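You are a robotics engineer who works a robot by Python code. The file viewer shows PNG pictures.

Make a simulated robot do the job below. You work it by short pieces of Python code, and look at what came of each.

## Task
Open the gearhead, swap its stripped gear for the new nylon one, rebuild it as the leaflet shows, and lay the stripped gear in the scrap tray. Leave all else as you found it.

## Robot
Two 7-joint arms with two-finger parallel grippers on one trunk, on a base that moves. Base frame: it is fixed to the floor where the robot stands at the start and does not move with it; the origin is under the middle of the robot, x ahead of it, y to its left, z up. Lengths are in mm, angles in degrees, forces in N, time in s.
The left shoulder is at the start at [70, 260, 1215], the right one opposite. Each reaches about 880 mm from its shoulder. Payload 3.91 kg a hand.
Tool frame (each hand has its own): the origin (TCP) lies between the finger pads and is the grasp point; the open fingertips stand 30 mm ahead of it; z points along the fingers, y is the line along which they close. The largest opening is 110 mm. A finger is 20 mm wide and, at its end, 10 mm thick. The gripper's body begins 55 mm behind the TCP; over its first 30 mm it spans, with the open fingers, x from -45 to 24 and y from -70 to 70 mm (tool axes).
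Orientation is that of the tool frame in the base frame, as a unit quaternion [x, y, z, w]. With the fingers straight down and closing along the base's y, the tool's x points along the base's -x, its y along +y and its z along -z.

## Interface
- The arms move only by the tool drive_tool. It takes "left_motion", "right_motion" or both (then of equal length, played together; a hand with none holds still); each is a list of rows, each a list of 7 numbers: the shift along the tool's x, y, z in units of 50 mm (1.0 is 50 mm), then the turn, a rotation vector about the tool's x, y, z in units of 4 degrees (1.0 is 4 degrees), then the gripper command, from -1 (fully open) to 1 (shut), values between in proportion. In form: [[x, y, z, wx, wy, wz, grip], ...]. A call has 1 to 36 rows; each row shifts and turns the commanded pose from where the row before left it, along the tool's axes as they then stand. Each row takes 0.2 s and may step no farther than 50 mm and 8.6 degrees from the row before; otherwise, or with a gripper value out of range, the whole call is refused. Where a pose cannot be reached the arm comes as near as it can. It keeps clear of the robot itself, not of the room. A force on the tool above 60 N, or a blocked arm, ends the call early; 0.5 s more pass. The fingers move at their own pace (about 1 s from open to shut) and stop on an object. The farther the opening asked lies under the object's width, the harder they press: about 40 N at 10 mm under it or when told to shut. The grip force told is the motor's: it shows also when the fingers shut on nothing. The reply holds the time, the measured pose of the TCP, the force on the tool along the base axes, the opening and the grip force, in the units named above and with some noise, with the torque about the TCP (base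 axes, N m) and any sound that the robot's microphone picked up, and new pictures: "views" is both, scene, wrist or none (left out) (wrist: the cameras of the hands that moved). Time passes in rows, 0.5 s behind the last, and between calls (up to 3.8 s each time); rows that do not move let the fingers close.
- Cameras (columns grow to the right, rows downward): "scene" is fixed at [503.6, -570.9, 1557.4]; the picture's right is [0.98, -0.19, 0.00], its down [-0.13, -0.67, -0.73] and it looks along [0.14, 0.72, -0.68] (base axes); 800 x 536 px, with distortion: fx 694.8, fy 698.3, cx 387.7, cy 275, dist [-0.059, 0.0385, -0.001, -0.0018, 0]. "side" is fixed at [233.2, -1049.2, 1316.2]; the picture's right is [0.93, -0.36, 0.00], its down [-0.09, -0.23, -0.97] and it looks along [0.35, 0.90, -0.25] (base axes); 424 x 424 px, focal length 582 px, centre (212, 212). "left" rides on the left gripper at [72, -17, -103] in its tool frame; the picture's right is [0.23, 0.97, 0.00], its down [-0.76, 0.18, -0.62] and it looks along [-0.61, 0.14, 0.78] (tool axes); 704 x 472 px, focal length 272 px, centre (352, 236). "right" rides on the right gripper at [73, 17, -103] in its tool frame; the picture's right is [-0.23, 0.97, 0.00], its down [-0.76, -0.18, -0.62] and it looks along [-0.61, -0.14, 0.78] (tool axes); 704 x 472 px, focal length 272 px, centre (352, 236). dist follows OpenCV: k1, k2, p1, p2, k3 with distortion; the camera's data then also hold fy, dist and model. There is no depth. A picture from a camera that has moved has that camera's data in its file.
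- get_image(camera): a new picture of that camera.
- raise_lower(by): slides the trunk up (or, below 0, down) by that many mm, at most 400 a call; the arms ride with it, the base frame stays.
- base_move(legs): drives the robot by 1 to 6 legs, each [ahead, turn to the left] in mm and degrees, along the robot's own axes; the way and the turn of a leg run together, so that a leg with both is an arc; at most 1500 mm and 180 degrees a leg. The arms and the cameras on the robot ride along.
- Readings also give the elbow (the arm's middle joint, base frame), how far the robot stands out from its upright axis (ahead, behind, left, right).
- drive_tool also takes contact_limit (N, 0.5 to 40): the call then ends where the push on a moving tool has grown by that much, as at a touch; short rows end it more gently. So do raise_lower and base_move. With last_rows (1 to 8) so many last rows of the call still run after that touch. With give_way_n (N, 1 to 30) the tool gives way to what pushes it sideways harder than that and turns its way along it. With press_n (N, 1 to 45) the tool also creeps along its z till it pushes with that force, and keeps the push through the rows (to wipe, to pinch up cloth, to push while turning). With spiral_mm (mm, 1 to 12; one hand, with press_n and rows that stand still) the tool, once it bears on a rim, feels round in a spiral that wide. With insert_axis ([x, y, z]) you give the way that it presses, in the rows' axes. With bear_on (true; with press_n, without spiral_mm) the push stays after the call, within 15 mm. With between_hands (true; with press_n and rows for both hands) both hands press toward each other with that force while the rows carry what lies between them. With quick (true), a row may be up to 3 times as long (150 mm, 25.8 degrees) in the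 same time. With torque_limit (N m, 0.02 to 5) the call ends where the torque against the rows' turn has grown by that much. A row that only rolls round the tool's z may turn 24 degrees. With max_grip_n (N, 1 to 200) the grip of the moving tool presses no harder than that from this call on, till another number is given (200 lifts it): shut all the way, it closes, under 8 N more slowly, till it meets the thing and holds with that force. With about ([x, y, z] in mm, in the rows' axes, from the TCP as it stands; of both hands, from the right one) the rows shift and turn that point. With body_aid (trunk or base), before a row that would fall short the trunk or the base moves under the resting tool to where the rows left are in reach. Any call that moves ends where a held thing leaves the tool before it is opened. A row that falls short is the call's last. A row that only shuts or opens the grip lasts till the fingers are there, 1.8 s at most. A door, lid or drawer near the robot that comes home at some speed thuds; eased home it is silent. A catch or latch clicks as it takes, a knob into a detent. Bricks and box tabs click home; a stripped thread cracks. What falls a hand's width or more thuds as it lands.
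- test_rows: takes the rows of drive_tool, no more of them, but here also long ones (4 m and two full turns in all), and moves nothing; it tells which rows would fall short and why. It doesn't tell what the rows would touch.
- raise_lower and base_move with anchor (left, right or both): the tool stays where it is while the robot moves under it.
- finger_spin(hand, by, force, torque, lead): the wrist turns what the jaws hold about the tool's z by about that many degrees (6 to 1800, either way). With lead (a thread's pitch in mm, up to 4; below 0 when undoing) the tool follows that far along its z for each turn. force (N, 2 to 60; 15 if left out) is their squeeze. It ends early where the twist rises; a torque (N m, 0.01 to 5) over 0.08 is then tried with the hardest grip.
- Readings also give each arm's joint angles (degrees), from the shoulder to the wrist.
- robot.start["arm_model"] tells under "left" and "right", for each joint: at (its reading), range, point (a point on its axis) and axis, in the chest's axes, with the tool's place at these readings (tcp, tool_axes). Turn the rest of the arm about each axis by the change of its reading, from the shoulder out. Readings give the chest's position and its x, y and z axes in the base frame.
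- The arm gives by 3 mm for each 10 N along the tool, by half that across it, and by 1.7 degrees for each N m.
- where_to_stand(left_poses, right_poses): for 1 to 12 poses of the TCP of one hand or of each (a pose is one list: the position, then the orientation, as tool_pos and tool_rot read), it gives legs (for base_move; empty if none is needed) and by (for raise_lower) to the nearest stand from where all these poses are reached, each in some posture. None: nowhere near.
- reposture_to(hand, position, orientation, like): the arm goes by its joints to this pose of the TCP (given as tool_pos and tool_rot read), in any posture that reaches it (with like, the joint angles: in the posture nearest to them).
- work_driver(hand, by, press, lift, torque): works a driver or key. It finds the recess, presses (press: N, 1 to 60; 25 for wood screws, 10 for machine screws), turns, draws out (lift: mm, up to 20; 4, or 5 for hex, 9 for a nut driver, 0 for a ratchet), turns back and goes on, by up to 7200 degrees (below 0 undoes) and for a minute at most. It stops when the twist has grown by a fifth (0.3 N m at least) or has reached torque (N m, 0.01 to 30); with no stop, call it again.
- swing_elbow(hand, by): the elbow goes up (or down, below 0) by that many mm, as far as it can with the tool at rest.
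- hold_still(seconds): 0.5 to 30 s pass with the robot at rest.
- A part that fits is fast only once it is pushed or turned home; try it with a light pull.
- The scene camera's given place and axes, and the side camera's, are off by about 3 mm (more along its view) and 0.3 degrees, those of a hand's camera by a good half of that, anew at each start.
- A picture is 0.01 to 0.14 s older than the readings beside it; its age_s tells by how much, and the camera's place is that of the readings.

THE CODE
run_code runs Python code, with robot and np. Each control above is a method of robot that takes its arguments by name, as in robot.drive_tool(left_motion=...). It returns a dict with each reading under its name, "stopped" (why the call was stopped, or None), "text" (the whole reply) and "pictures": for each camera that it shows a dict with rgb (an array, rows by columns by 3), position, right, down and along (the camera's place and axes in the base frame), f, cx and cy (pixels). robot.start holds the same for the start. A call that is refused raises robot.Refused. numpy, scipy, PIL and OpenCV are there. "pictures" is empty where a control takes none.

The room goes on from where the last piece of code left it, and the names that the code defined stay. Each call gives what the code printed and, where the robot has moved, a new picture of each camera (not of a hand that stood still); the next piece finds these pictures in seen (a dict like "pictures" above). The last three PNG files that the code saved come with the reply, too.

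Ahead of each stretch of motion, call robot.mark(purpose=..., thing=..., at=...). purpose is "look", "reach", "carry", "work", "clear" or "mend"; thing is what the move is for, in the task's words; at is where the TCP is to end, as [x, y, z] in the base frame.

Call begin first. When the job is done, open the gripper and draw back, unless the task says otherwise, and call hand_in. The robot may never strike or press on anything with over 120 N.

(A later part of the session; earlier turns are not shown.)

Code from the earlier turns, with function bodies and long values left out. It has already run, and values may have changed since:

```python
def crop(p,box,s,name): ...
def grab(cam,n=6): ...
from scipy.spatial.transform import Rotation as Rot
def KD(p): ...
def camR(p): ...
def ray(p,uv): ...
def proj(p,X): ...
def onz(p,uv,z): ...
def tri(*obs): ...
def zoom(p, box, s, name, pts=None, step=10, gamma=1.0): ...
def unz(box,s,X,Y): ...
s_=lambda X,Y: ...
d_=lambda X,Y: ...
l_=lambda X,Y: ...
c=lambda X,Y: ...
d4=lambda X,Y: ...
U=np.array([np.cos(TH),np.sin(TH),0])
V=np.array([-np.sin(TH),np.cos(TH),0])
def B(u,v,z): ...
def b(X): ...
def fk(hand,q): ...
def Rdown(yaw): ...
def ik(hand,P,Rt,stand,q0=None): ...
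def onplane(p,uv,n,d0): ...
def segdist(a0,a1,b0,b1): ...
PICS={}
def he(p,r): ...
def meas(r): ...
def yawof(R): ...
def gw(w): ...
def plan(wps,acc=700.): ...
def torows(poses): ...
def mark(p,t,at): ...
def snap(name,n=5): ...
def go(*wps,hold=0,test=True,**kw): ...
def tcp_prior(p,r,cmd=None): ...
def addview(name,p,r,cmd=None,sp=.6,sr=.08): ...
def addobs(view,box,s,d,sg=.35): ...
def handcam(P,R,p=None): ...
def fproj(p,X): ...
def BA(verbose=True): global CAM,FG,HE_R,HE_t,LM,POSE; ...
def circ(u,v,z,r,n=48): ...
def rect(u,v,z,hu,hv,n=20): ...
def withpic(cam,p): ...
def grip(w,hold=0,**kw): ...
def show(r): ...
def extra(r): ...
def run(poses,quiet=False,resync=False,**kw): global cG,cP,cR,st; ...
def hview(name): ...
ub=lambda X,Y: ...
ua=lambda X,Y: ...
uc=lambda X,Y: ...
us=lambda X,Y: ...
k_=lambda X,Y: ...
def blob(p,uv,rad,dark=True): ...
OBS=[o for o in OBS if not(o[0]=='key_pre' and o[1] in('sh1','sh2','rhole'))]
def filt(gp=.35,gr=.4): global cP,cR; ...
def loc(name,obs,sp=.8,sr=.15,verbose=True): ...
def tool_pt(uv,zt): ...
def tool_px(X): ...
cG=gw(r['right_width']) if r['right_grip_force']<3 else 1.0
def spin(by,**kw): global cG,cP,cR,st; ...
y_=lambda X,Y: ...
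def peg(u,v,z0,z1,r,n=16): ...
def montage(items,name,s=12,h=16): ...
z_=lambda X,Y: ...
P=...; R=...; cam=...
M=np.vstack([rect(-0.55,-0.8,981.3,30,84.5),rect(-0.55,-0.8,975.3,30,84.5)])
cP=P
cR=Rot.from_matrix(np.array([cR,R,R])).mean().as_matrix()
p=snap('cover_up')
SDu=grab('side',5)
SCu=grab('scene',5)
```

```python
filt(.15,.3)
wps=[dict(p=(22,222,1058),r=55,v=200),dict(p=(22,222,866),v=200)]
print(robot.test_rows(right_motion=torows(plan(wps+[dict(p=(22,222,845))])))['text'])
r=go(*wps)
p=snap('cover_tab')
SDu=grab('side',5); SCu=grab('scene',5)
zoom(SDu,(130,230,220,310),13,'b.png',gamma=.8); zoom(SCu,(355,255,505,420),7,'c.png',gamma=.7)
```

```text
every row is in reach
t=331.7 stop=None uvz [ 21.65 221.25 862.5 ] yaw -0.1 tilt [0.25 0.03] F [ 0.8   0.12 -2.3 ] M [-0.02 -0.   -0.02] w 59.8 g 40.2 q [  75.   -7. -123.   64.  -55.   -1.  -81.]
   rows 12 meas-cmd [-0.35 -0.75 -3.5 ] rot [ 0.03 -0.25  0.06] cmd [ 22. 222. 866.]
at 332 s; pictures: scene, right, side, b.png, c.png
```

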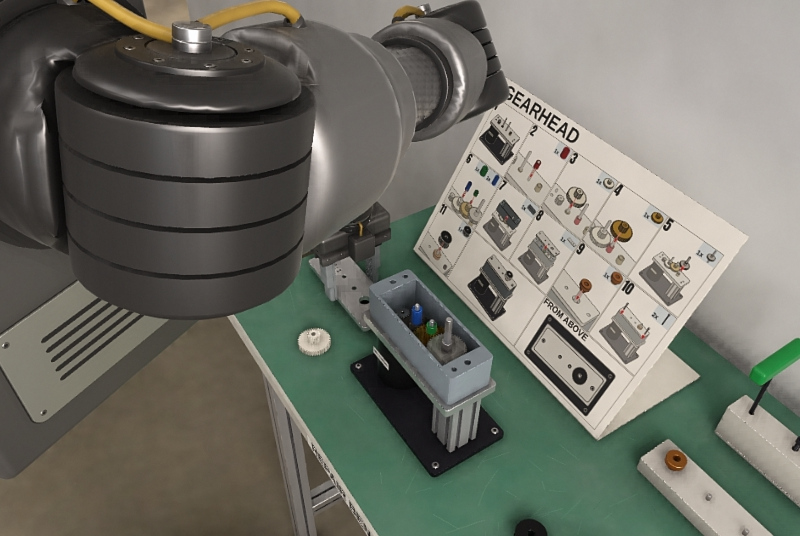

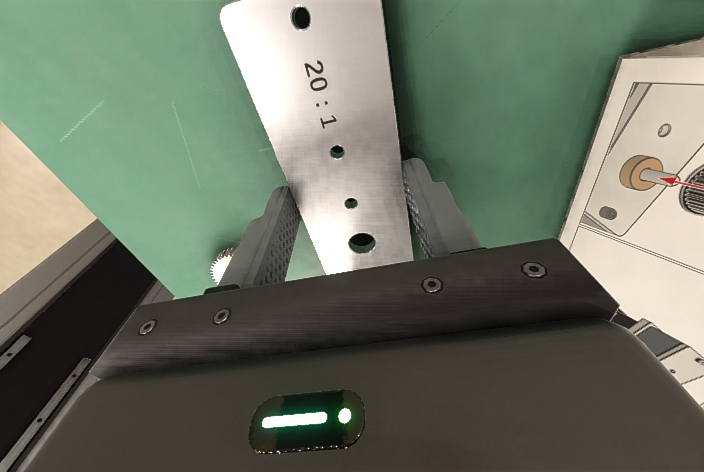

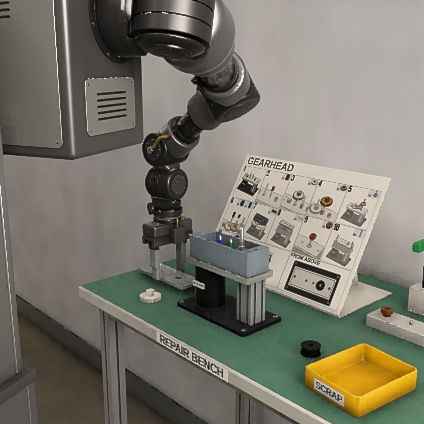

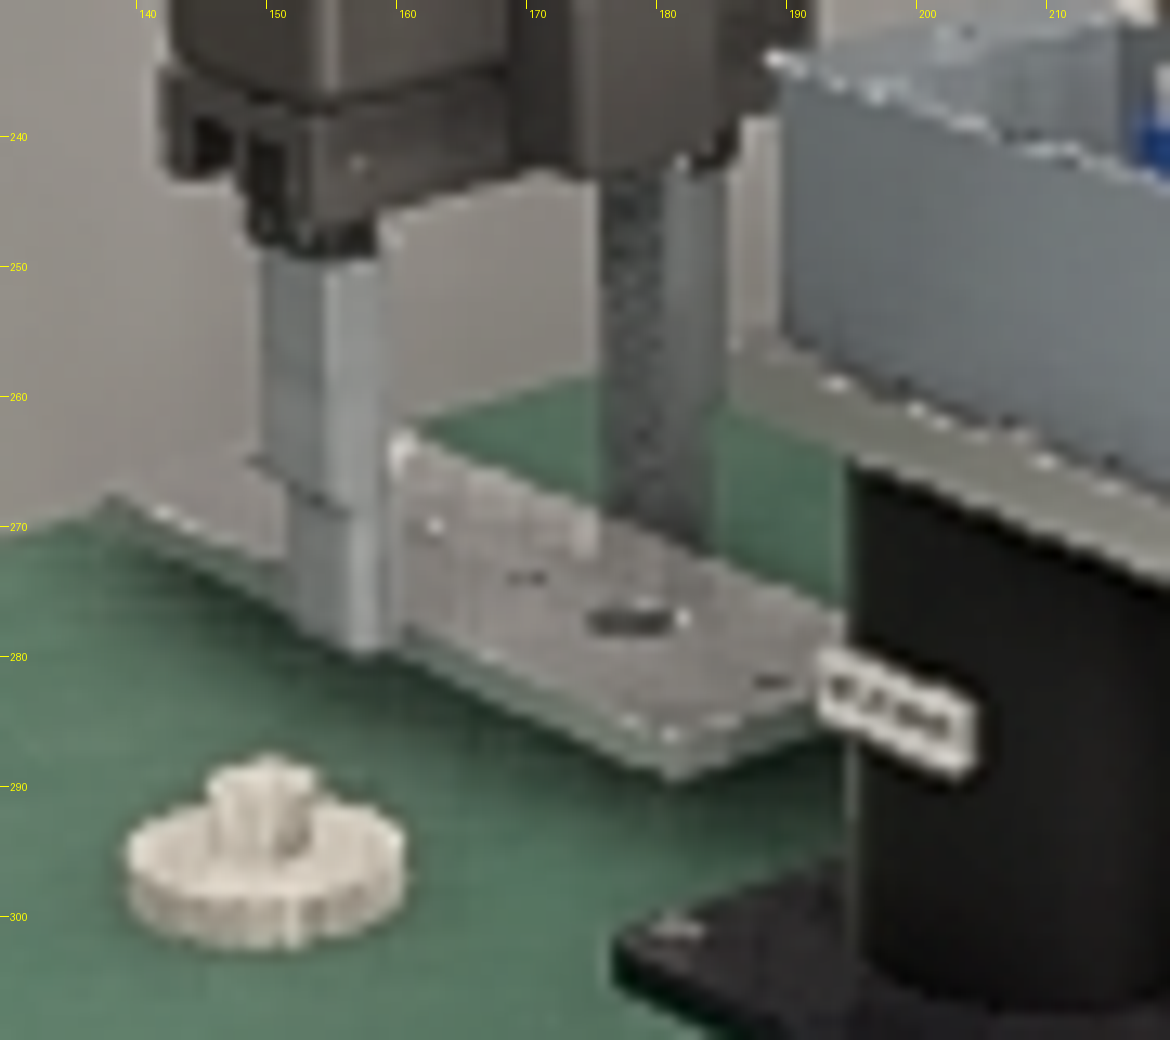

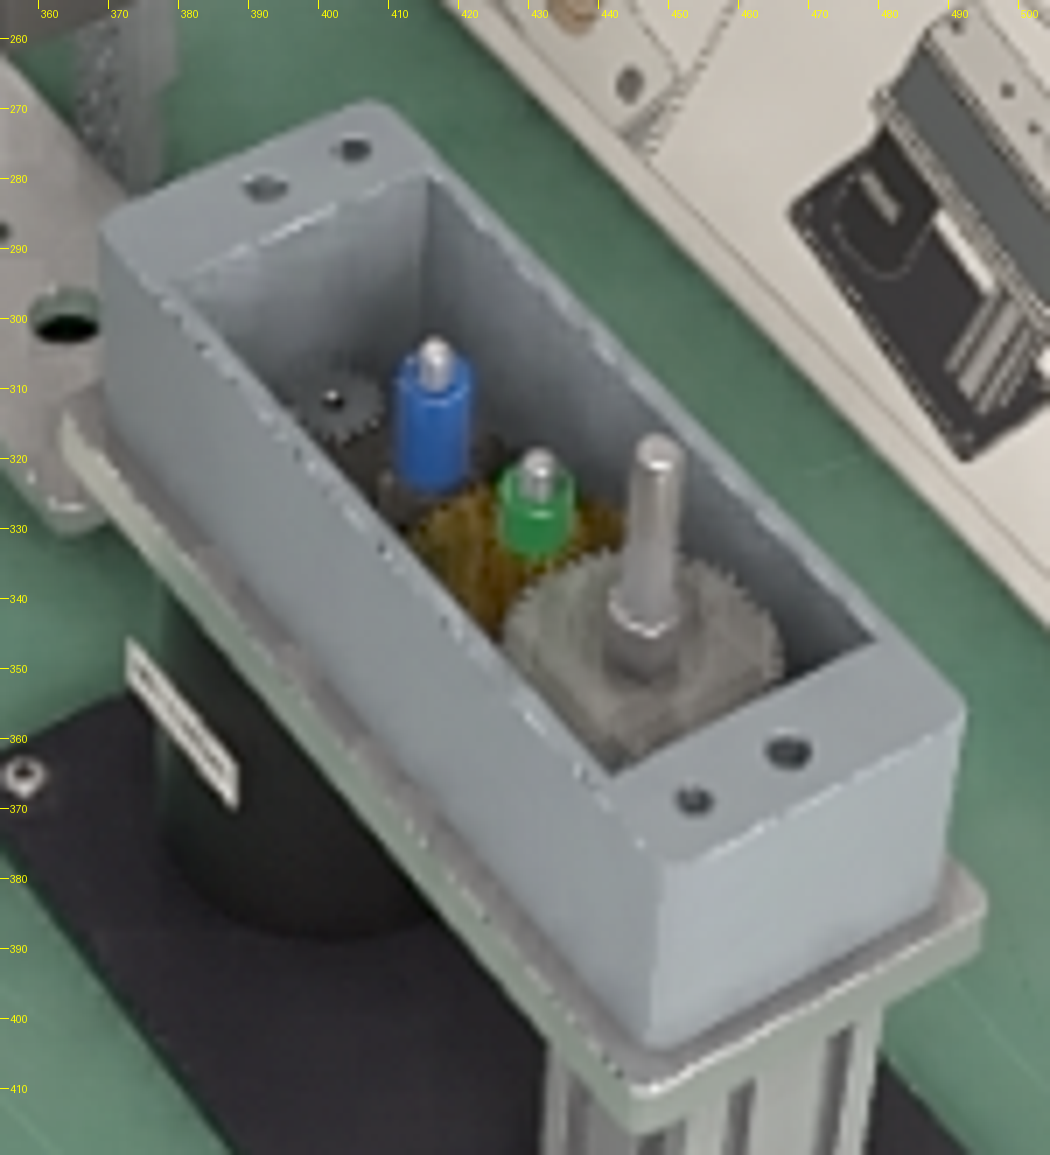

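```python
filt(.8,.3); c0=b(cP)
r=go(dict(p=(c0[0],c0[1],855),v=25),dict(p=(c0[0],c0[1],845),v=10),contact_limit=4)
p=snap('cover_set')
```

```text
t=333.3 stop=stopped in row 6 (right hand): the force on the tool changed by as much as was asked; the commanded pose now lies on the row's line, as far along as the tool got uvz [ 22.01 222.18 851.9 ] yaw -0.1 tilt [ 0.22 -0.12] F [ 0.58 -0.44 -3.3 ] M [-0.01  0.01  0.01] w 59.8 g 39.8 q [  72.   -7. -121.   60.  -57.   -3.  -84.]
   rows 7 meas-cmd [0.29 0.78 6.9 ] rot [-0.12 -0.22  0.04] cmd [ 21.72 221.4  851.9 ]
   TEXT ["stopped in row 6 (right hand): the force on the tool changed by as much as was asked; the commanded pose now lies on the row's line, as far along as the tool got"]
at 333 s; pictures: scene, right, side
```

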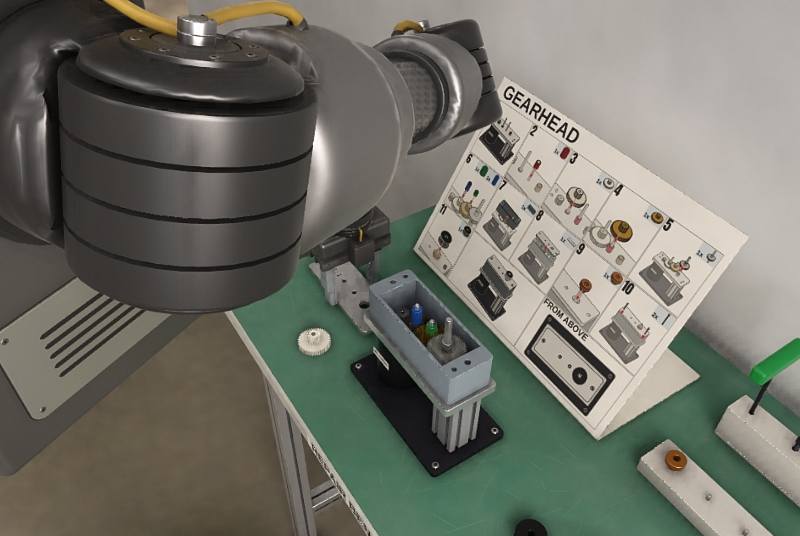

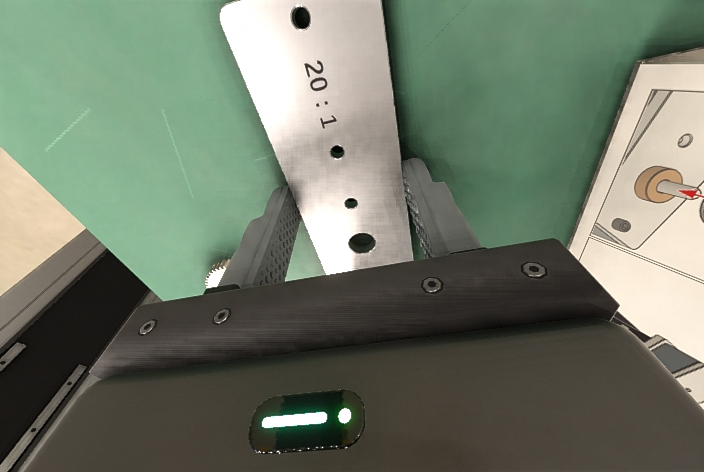

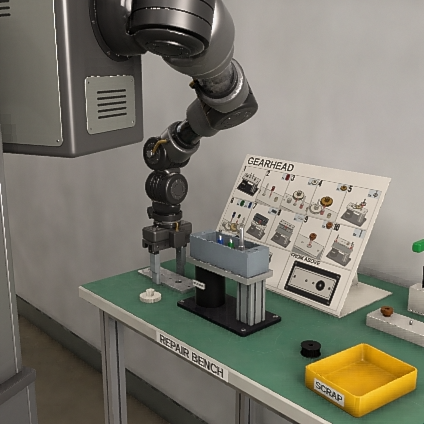

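```python
filt(.3,.3); COVER=b(cP)-[0,0,.6]; print(COVER)
mark('clear','cover',(22,222,900))
r=run([(cP-[0,0,.6],cR,cG),(cP-[0,0,.6],cR,gw(74))],quiet=True); p=snap('cover_rel')
mark('reach','housing',(-0.5,-0.8,976))
c0=b(cP)
r=go(dict(p=(c0[0],c0[1],1065),v=220,r=70),dict(p=(-0.5,-0.8,1062),yaw=-0.15,r=22),dict(p=(-0.5,-0.8,1015),v=120))
p=snap('hous_pre'); zoom(p,(220,0,470,290),4.5,'a.png',gamma=.8)
```

```text
[ 21.81 221.63 851.3 ]
t=337.1 stop=None uvz [  -1.27    0.6  1016.3 ] yaw -0.3 tilt [-0.25 -0.03] F [ 0.78 -0.2   0.5 ] M [-0.02  0.01  0.  ] w 73.7 g 0.1 q [  91.   29. -117.  126.  -68.  -14.  -62.]
   rows 13 meas-cmd [-0.77  1.4   1.3 ] rot [-0.03  0.25 -0.12] cmd [  -0.5   -0.8 1015. ]
at 337 s; pictures: scene, right, side, a.png
```

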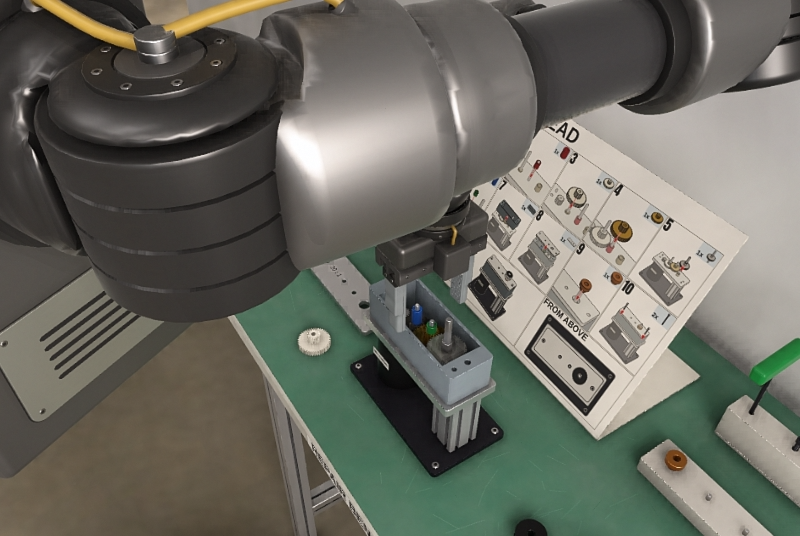

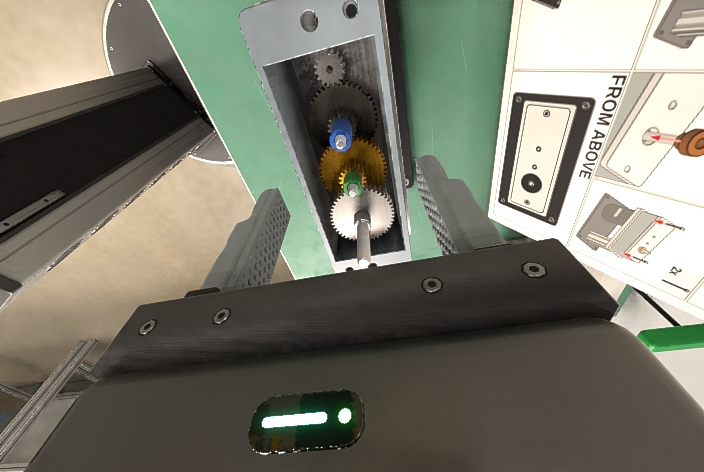

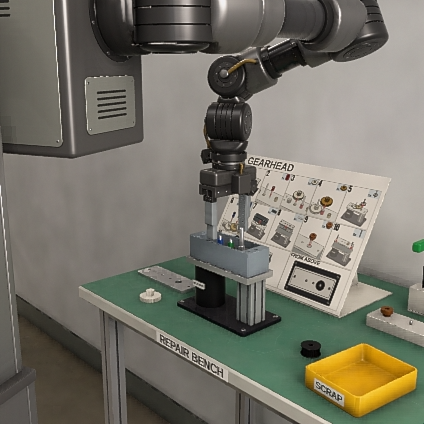

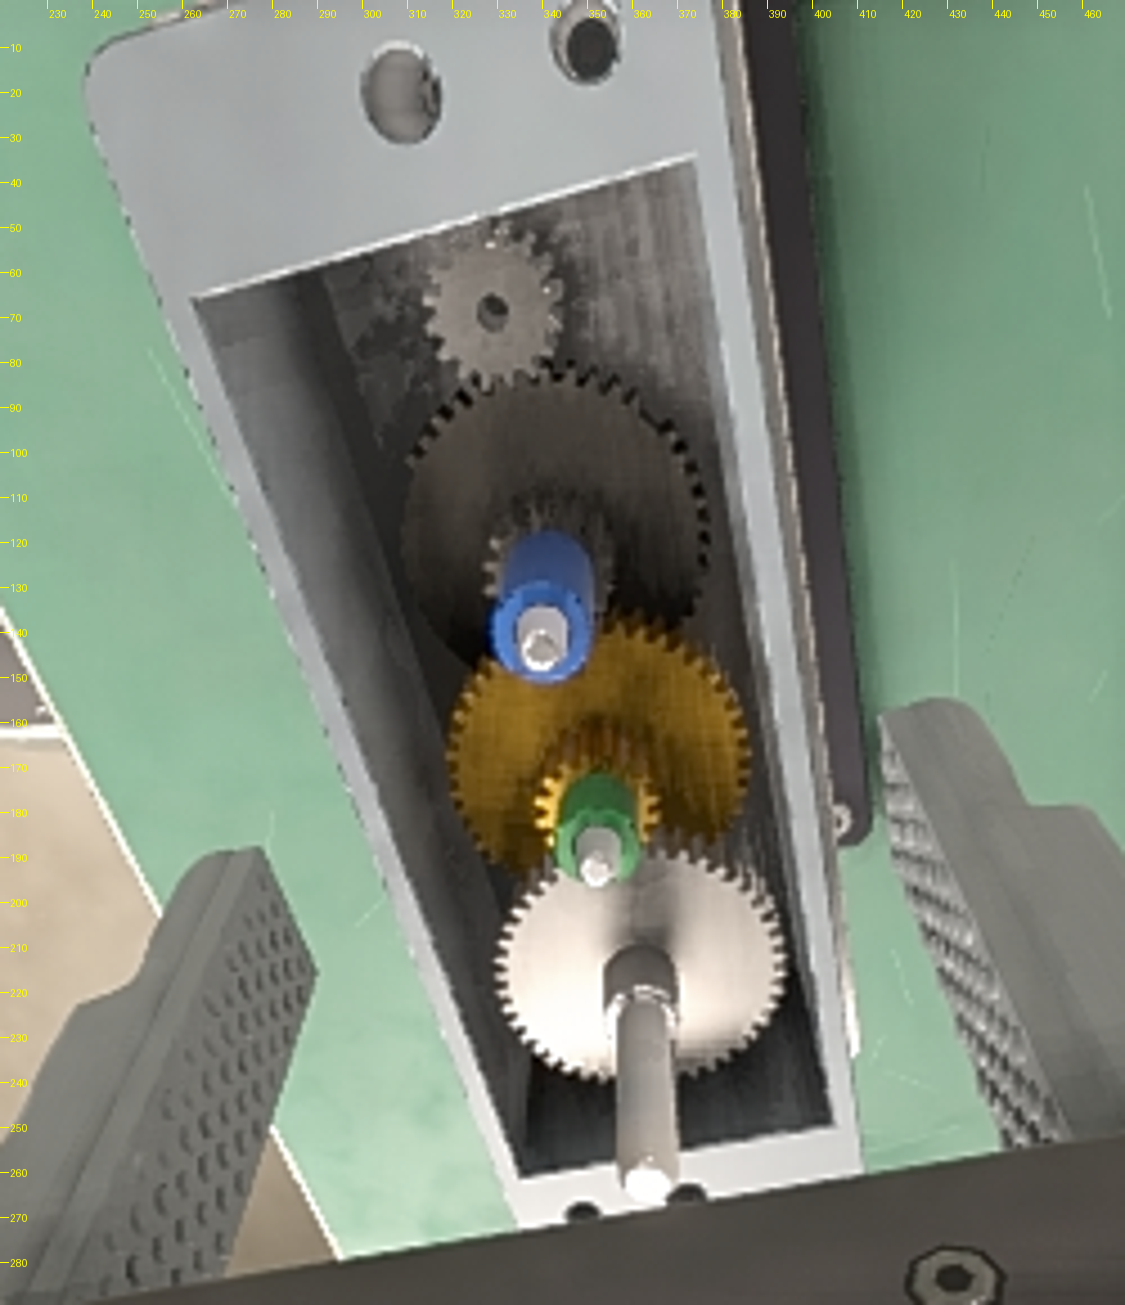

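```python
SC_open=SCu
addview('hous_pre',*PICS['hous_pre'][:2],sp=.8,sr=.12)
addobs('hous_pre',(220,0),4.5,dict(pA=(541,649),pB=(596,870),shaft2=(648,1185),H1=(401,93),D1=(586,36),motor=(492,313),b3=(836,820)),.35)
addobs('SC',(355,255),7,dict(pA=(435,347),pB=(539,458),shaft2=(656,447),H1=(265,188),D1=(354,149),motor=(333,401)),.35)
addobs('SD',(180,185),11,dict(pA=(443,553),pB=(558,590)),.5)
# more views of the closed gearhead, from other sides
addview('cover_pre',*PICS['cover_pre'][:2],sp=.8,sr=.12)
addobs('cover_pre',(220,0),4.5,dict(holeA=(531,632),holeB=(587,852),b3=(827,812),hole1=(390,78)),.3)
addview('s1_spin',*PICS['s1_spin'][:2],sp=.8,sr=.12)
addview('s2_spin2',*PICS['s2_spin2'][:2],sp=.8,sr=.12)
for nme,d in dict(s1_spin=dict(b2=((179,103),3),b1=((355,58),3.5),holeA=((263,201),8),holeB=((219,210),8)),s2_spin2=dict(b2=((318,72),3.5),holeA=((528,116),10),holeB=((467,138),9))).items():
    for k,(q,rad) in d.items(): OBS.append((nme,k,blob(PICS[nme][0],q,rad),.4))
keep={k:LM[k] for k in ('b4','hole1','hole2','holeC')}
BA(); 
for k,v in keep.items(): LM.setdefault(k,v)
```

```text
rms 0.5333870473070778 HE [  71.01   18.49 -103.44] [0.04 0.08 0.21] finger [ 9.64  0.7  29.97]
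  R0 [ 0. -0. -0. -0. -0. -0.] [-322.14    0.25 1140.26]
  a [-0.57  0.33 -0.03  0.03  0.    0.04] [ -54.4    33.47 1140.17]
  b [ 0.1  -0.17  0.21  0.   -0.03  0.05] [ -54.57   34.54 1304.6 ]
  c [-0.29  0.31 -0.3  -0.01 -0.01 -0.05] [  -0.54  -37.85 1061.22]
  SC [-0.48  1.01 -5.    0.07  0.1  -0.06] 
  SD [-0.56  0.04  0.49 -0.17  0.05 -0.01] 
  L0 [ 1.39 -1.03 -0.59 -0.02 -0.09  0.21] 
  key_pre [-0.19 -0.21  0.14 -0.01  0.02 -0.02] [ 298.85 -259.38 1020.91]
  key_grip [ 0.32  0.28  0.89  0.   -0.   -0.01] [ 300.04 -262.61  963.19]
  key_s1 [ 0.33 -0.09 -0.08 -0.   -0.01  0.  ] [   0.68   73.37 1139.25]
  hous_pre [ 0.91 -0.19  0.16  0.02 -0.03 -0.  ] [  -1.08   -0.14 1016.6 ]
  cover_pre [ 0.81 -0.07 -0.37  0.02  0.07 -0.03] [  -0.16   -1.57 1022.73]
  s1_spin [-0.16 -0.12  0.17 -0.03  0.09  0.05] [  -1.9    75.28 1020.18]
  s2_spin2 [-0.28  0.13  0.26 -0.03  0.02  0.  ] [  -0.57  -74.47 1021.5 ]
  D1 [ 17.6   74.55 972.96] []
  H1 [ -0.41  74.56 972.73] []
  b1 [-45.72  89.49 829.42] []
  b2 [-45.86 -90.59 829.17] []
  b3 [ 44.39 -90.32 828.52] []
  gear [-73.49 163.97 840.38] []
  holeA [ -0.64  22.16 981.12] []
  holeB [ -0.67  -7.66 981.28] [('SC', [0.6, 0.4])]
  khole [ 299.02 -261.88  870.85] []
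  leafbr [ 146.1  -169.47  821.47] []
  motor [ -0.48  52.02 939.49] []
  pA [ -0.37  22.3  978.16] []
  pB [ -0.73  -7.75 978.22] []
  pin1 [ 183.92 -250.06  845.66] []
  pin2 [ 184.64 -300.67  844.75] []
  pin3 [ 184.38 -350.58  844.34] []
  rhole [ 183.07 -400.91  840.81] []
  screw1 [ -0.74  74.3  986.39] []
  screw2 [ -0.96 -75.45 986.13] []
  sh1 [ 298.12 -321.28  871.14] []
  sh2 [ 298.05 -366.17  871.14] []
  shaft [  -0.89  -37.97 1006.76] []
  shaft2 [  -0.9   -37.81 1007.32] []
  tcorner [-146.73  338.32  814.6 ] []
finger res  [-0.3 -0.6  0.2  0.8 -0.8  0.1  0.1  1.3  0.1 -0.3  2.8 -0.4  0.8 -0.3  0.1  1.6  0.4 -2.  -1.  -1.1 -0.4  0.5  0.3  0.2 -0.2 -0.5 -0.5 -0.5 -1.2  1.4]
at 337 s; pictures: none, as the robot has not moved
```

```python
for nme in ('cover_grip','cover_tab','cover_set','cover_rel'):
    p=PICS[nme][0]; print(nme,blob(p,(337,152),10),blob(p,(351,203),9),blob(p,(362,242),15), b(meas(PICS[nme][1])[0]))
extra(PICS['cover_rel'][1])
P,R=POSE['hous_pre']; cP=P.copy(); cR=Rot.from_matrix(np.array([cR,R])).mean().as_matrix(); print(yawof(R),np.degrees([R[:,2]@U,R[:,2]@V]))
r=go(dict(p=(-0.7,-0.6,978),yaw=-0.1,v=100,w=70))
p=snap('hous_low')
r=grip(0)
p=snap('hous_grip'); zoom(p,(200,0,470,290),4.5,'a.png',gamma=.8)
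```

```text
cover_grip [336.84 151.7 ] [350.89 203.15] [361.78 242.92] [  -0.7    -0.69 1008.  ]
cover_tab [336.68 151.36] [350.62 202.85] [361.54 242.47] [ 21.65 221.25 862.5 ]
cover_set [336.77 151.46] [350.64 202.82] [361.63 242.61] [ 22.01 222.18 851.9 ]
cover_rel [336.31 151.42] [350.21 202.74] [361.25 242.77] [ 22.2  222.11 852.  ]
-0.25483961008628403 [-0.2  0. ]
t=338.1 stop=None uvz [  0.64  -0.57 978.7 ] yaw -0.3 tilt [-0.41 -0.  ] F [ 0.47  1.21 -0.1 ] M [ 0.01 -0.    0.02] w 69.7 g 0.1 q [  86.   29. -118.  121.  -65.  -18.  -67.]
   rows 3 meas-cmd [1.34 0.03 0.7 ] rot [-0.    0.41 -0.17] cmd [ -0.7  -0.6 978. ]
t=339.1 stop=None uvz [  0.18  -1.47 977.6 ] yaw -0.3 tilt [-0.41 -0.  ] F [-0.23 -0.12  0.58] M [ 0.2  -0.07 -0.03] w 59.9 g 40.0 q [  86.   29. -118.  121.  -65.  -18.  -67.]
   rows 1 meas-cmd [ 0.88 -0.87 -0.4 ] rot [-0.    0.41 -0.17] cmd [ -0.7  -0.6 978. ]
at 339 s; pictures: scene, right, side, a.png
```

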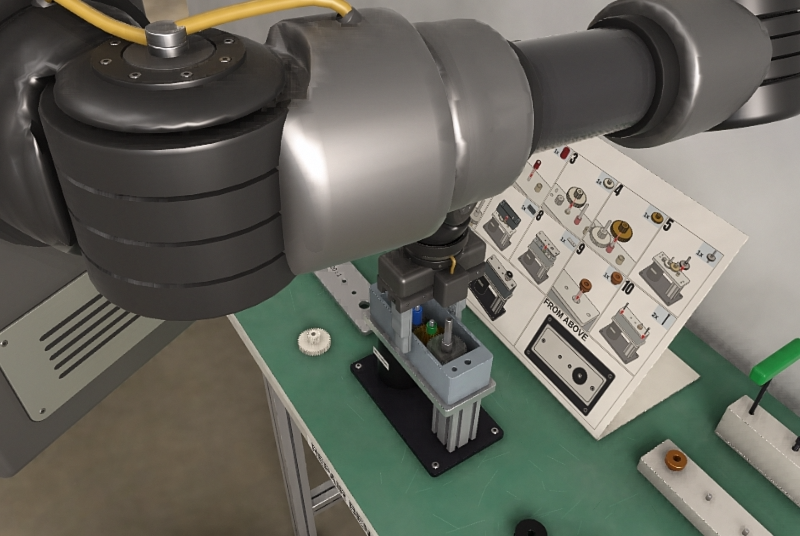

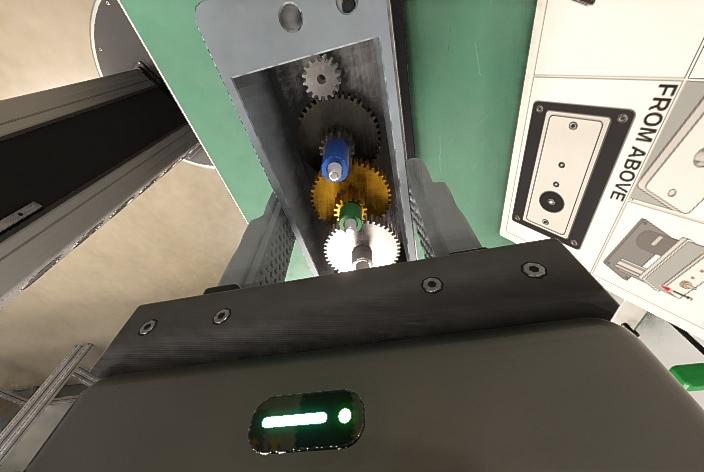

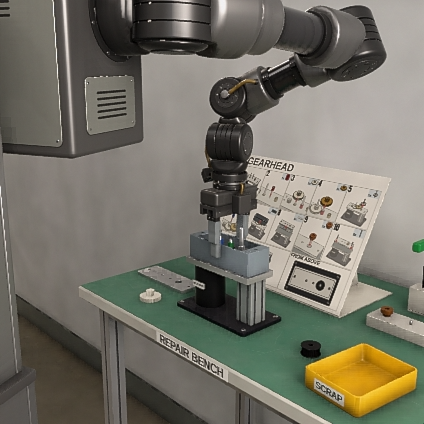

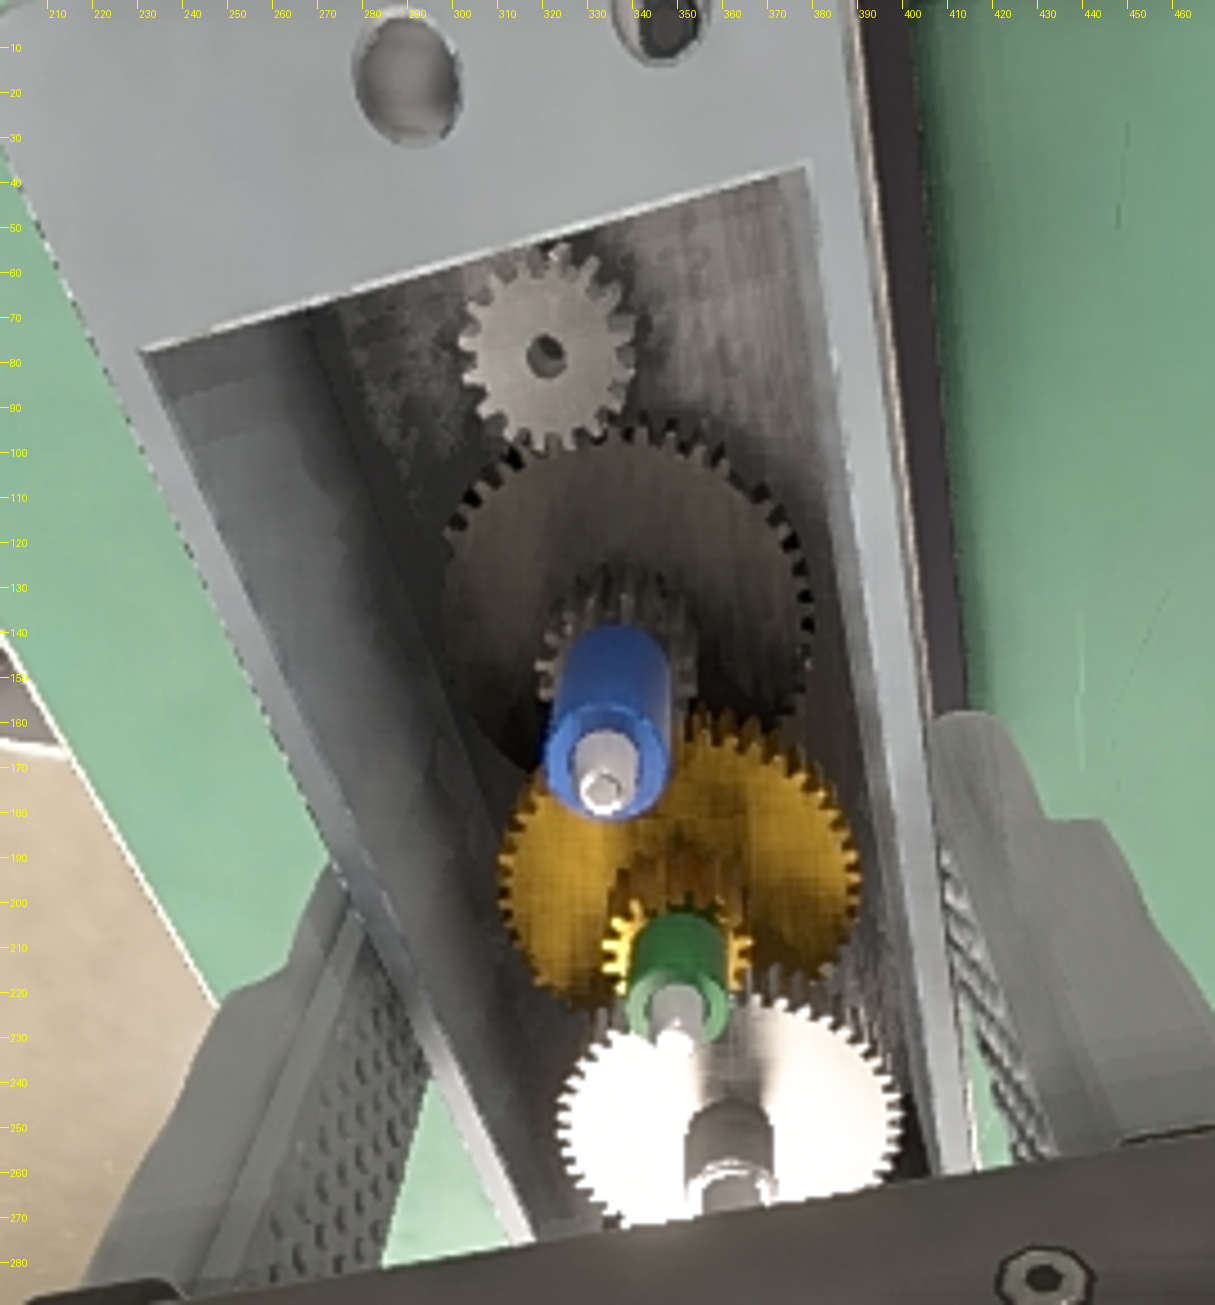

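```python
mark('work','housing',(-0.7,-0.6,1070))
r=go(dict(p=(-0.7,-0.6,1024),v=25,keep=True),contact_limit=25)
p=snap('hous_up'); zoom(p,(200,0,470,290),4.5,'a.png',gamma=.8)
SDu=grab('side',5); SCu=grab('scene',5)
zoom(SDu,(180,195,285,290),11,'b.png',gamma=.8); zoom(SCu,(355,255,505,420),7,'c.png',gamma=.8)
```

```text
t=341.5 stop=None uvz [   1.12   -0.44 1022.8 ] yaw -0.3 tilt [-0.41 -0.  ] F [-0.59 -0.95 -4.4 ] M [-0.01 -0.03  0.05] w 59.9 g 40.5 q [  92.   29. -117.  126.  -68.  -13.  -62.]
   rows 10 meas-cmd [ 1.82  0.16 -1.2 ] rot [-0.    0.41 -0.17] cmd [  -0.7   -0.6 1024. ]
at 342 s; pictures: scene, right, side, a.png, b.png, c.png
```

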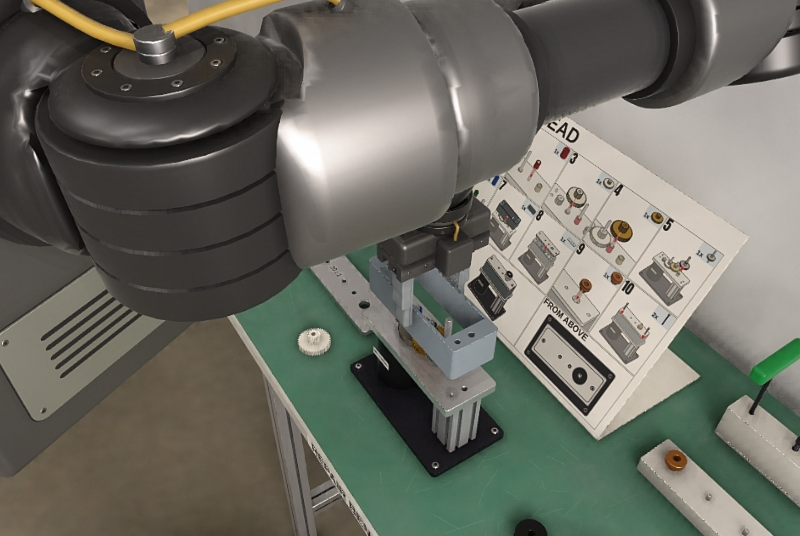

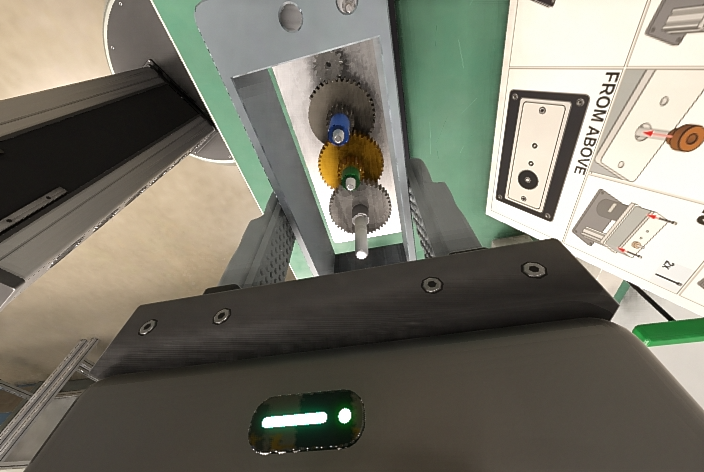

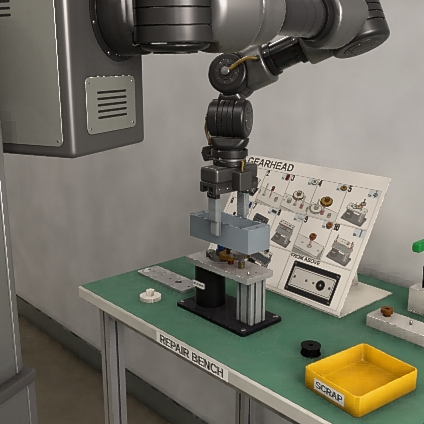

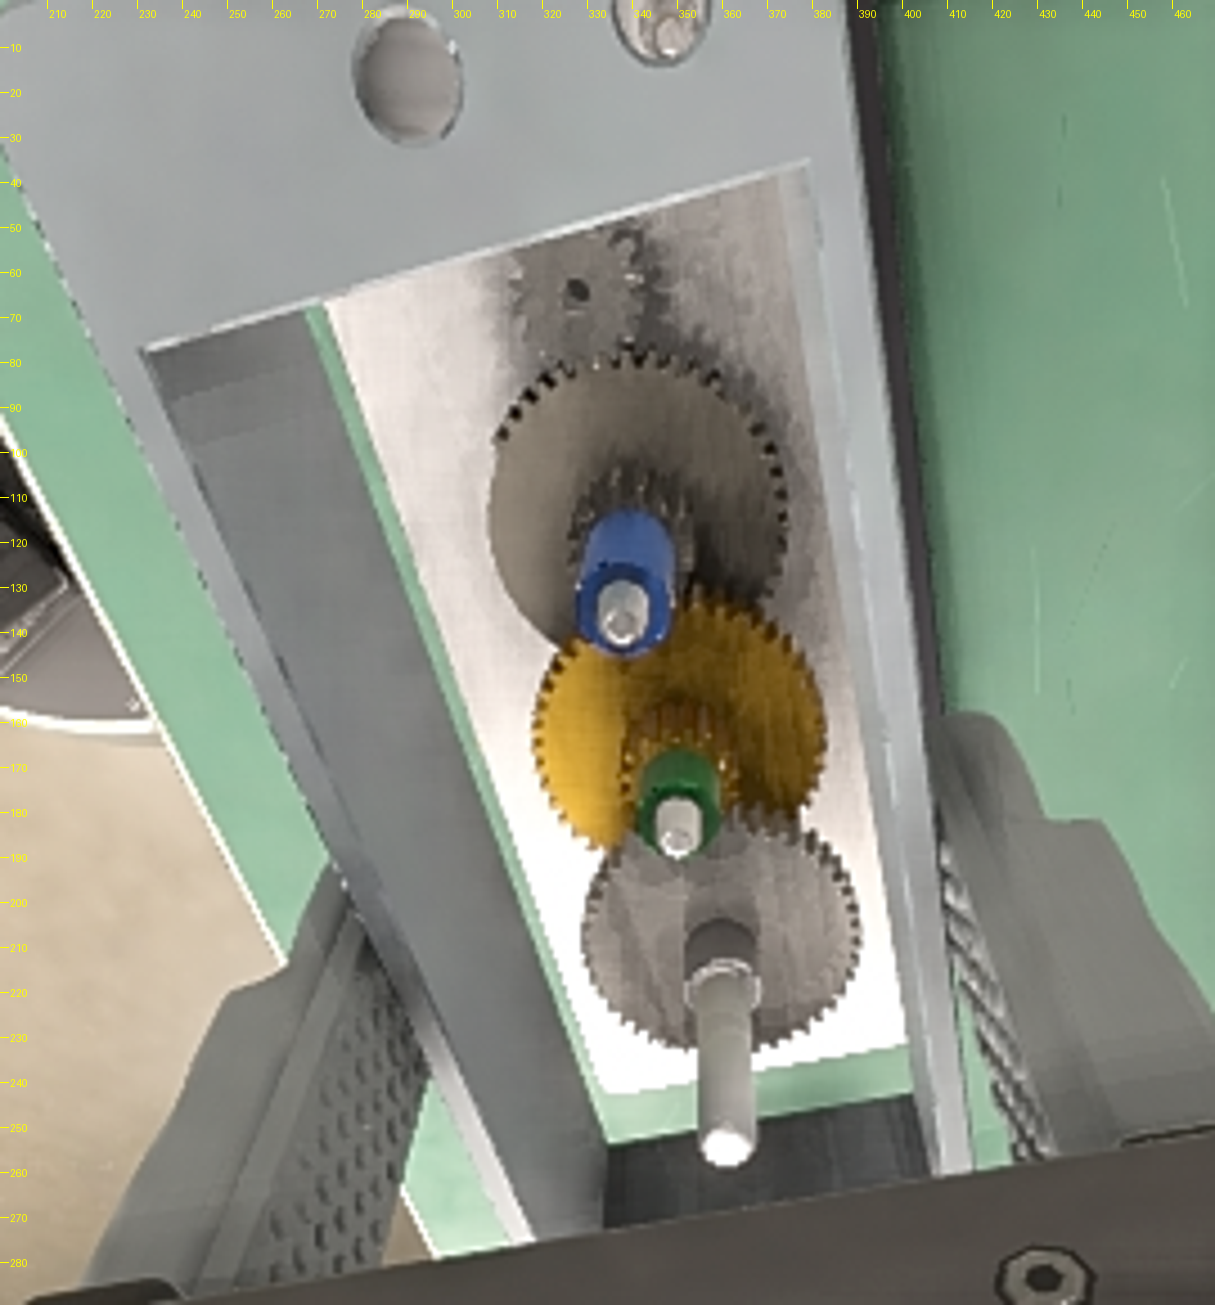

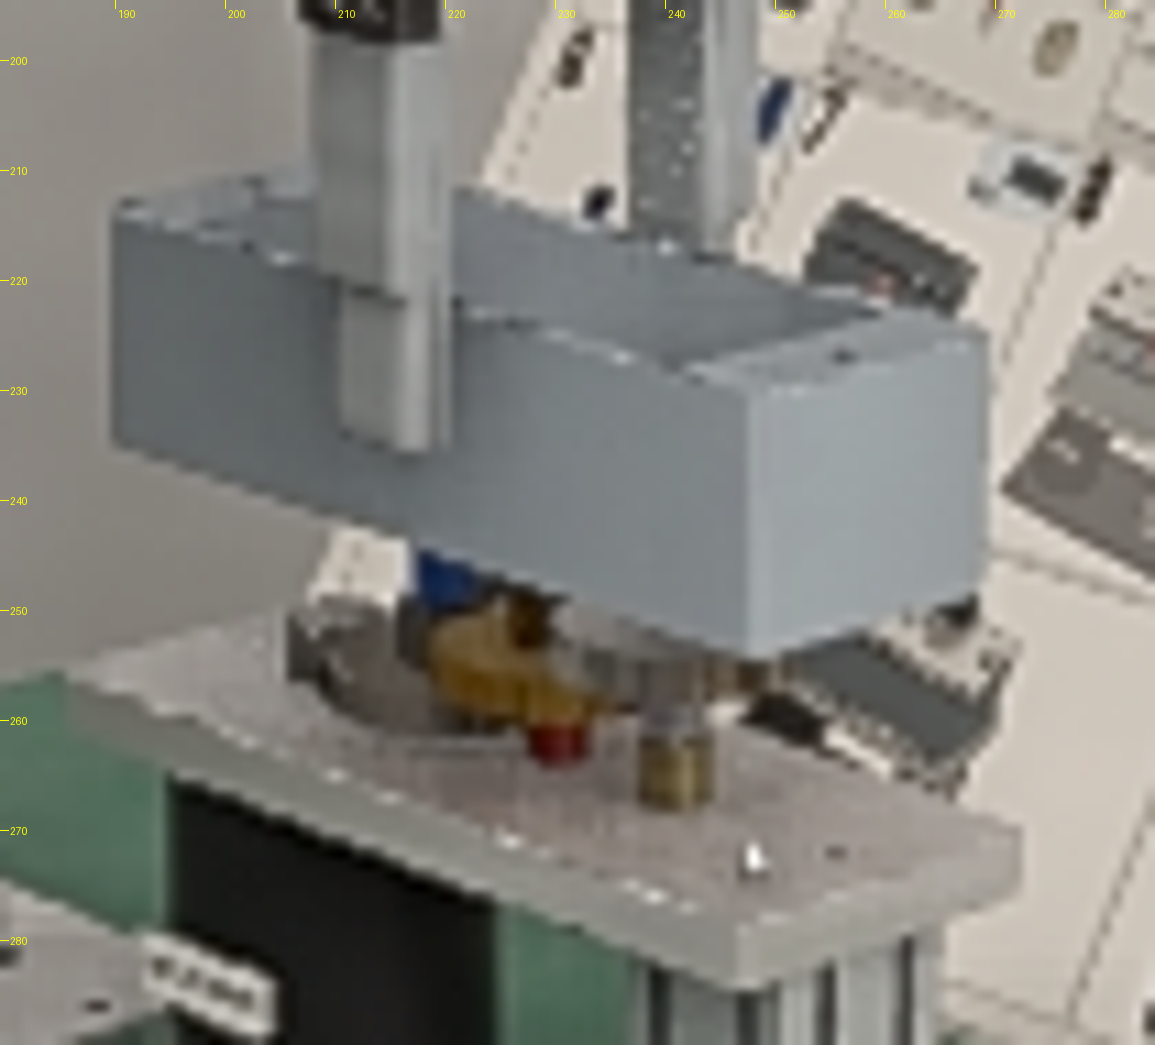

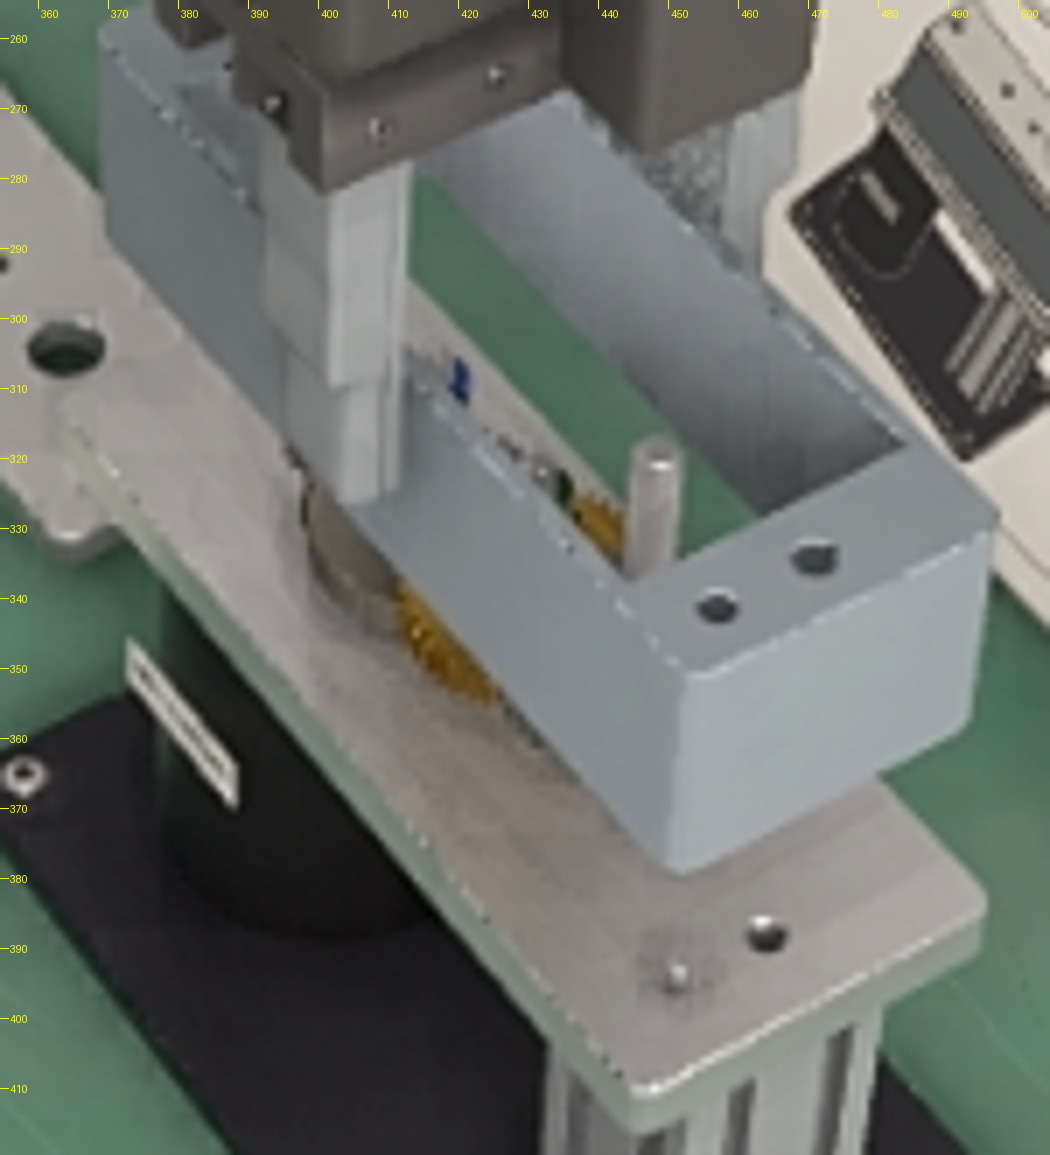

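```python
filt(.3,.4)
mark('carry','housing',(90,-325,870))
c0=b(cP)
r=go(dict(p=(c0[0],c0[1],1066),v=110),dict(p=(c0[0],c0[1],1085),r=16),dict(p=(90,-325,1060),r=80),dict(p=(90,-325,884),v=180))
p=snap('hous_tab')
filt(.7,.4); c0=b(cP)
r=go(dict(p=(c0[0],c0[1],875),v=25),dict(p=(c0[0],c0[1],862),v=10),contact_limit=5)
p=snap('hous_set')
SDu=grab('side',6); SCu=grab('scene',6); SD_gears=SDu; SC_gears=SCu
zoom(SDu,(180,215,285,290),12,'b.png',gamma=.8); zoom(SCu,(355,270,505,420),8,'c.png',gamma=.8)
```

```text
t=345.2 stop=None uvz [  91.   -325.71  884.7 ] yaw -0.4 tilt [ 0.1  -0.35] F [-0.09 -0.5  -4.4 ] M [-0.03 -0.01 -0.02] w 59.9 g 40.0 q [  76.   72. -125.   98.  -42.  -10. -133.]
   rows 16 meas-cmd [ 1.   -0.71  0.7 ] rot [-0.35 -0.1  -0.2 ] cmd [  90. -325.  884.]
t=347.1 stop=stopped in row 7 (right hand): the force on the tool changed by as much as was asked; the commanded pose now lies on the row's line, as far along as the tool got uvz [  89.97 -326.16  870.2 ] yaw -0.2 tilt [-0.16  0.03] F [1.02 0.14 0.6 ] M [-0.25  0.14 -0.03] w 59.9 g 40.1 q [  73.   71. -125.   95.  -40.  -10. -134.]
   rows 9 meas-cmd [-0.73 -0.67  8.2 ] rot [0.03 0.16 0.04] cmd [  90.7  -325.49  870.2 ]
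   TEXT ["stopped in row 7 (right hand): the force on the tool changed by as much as was asked; the commanded pose now lies on the row's line, as far along as the tool got"]
at 347 s; pictures: scene, right, side, b.png, c.png
```

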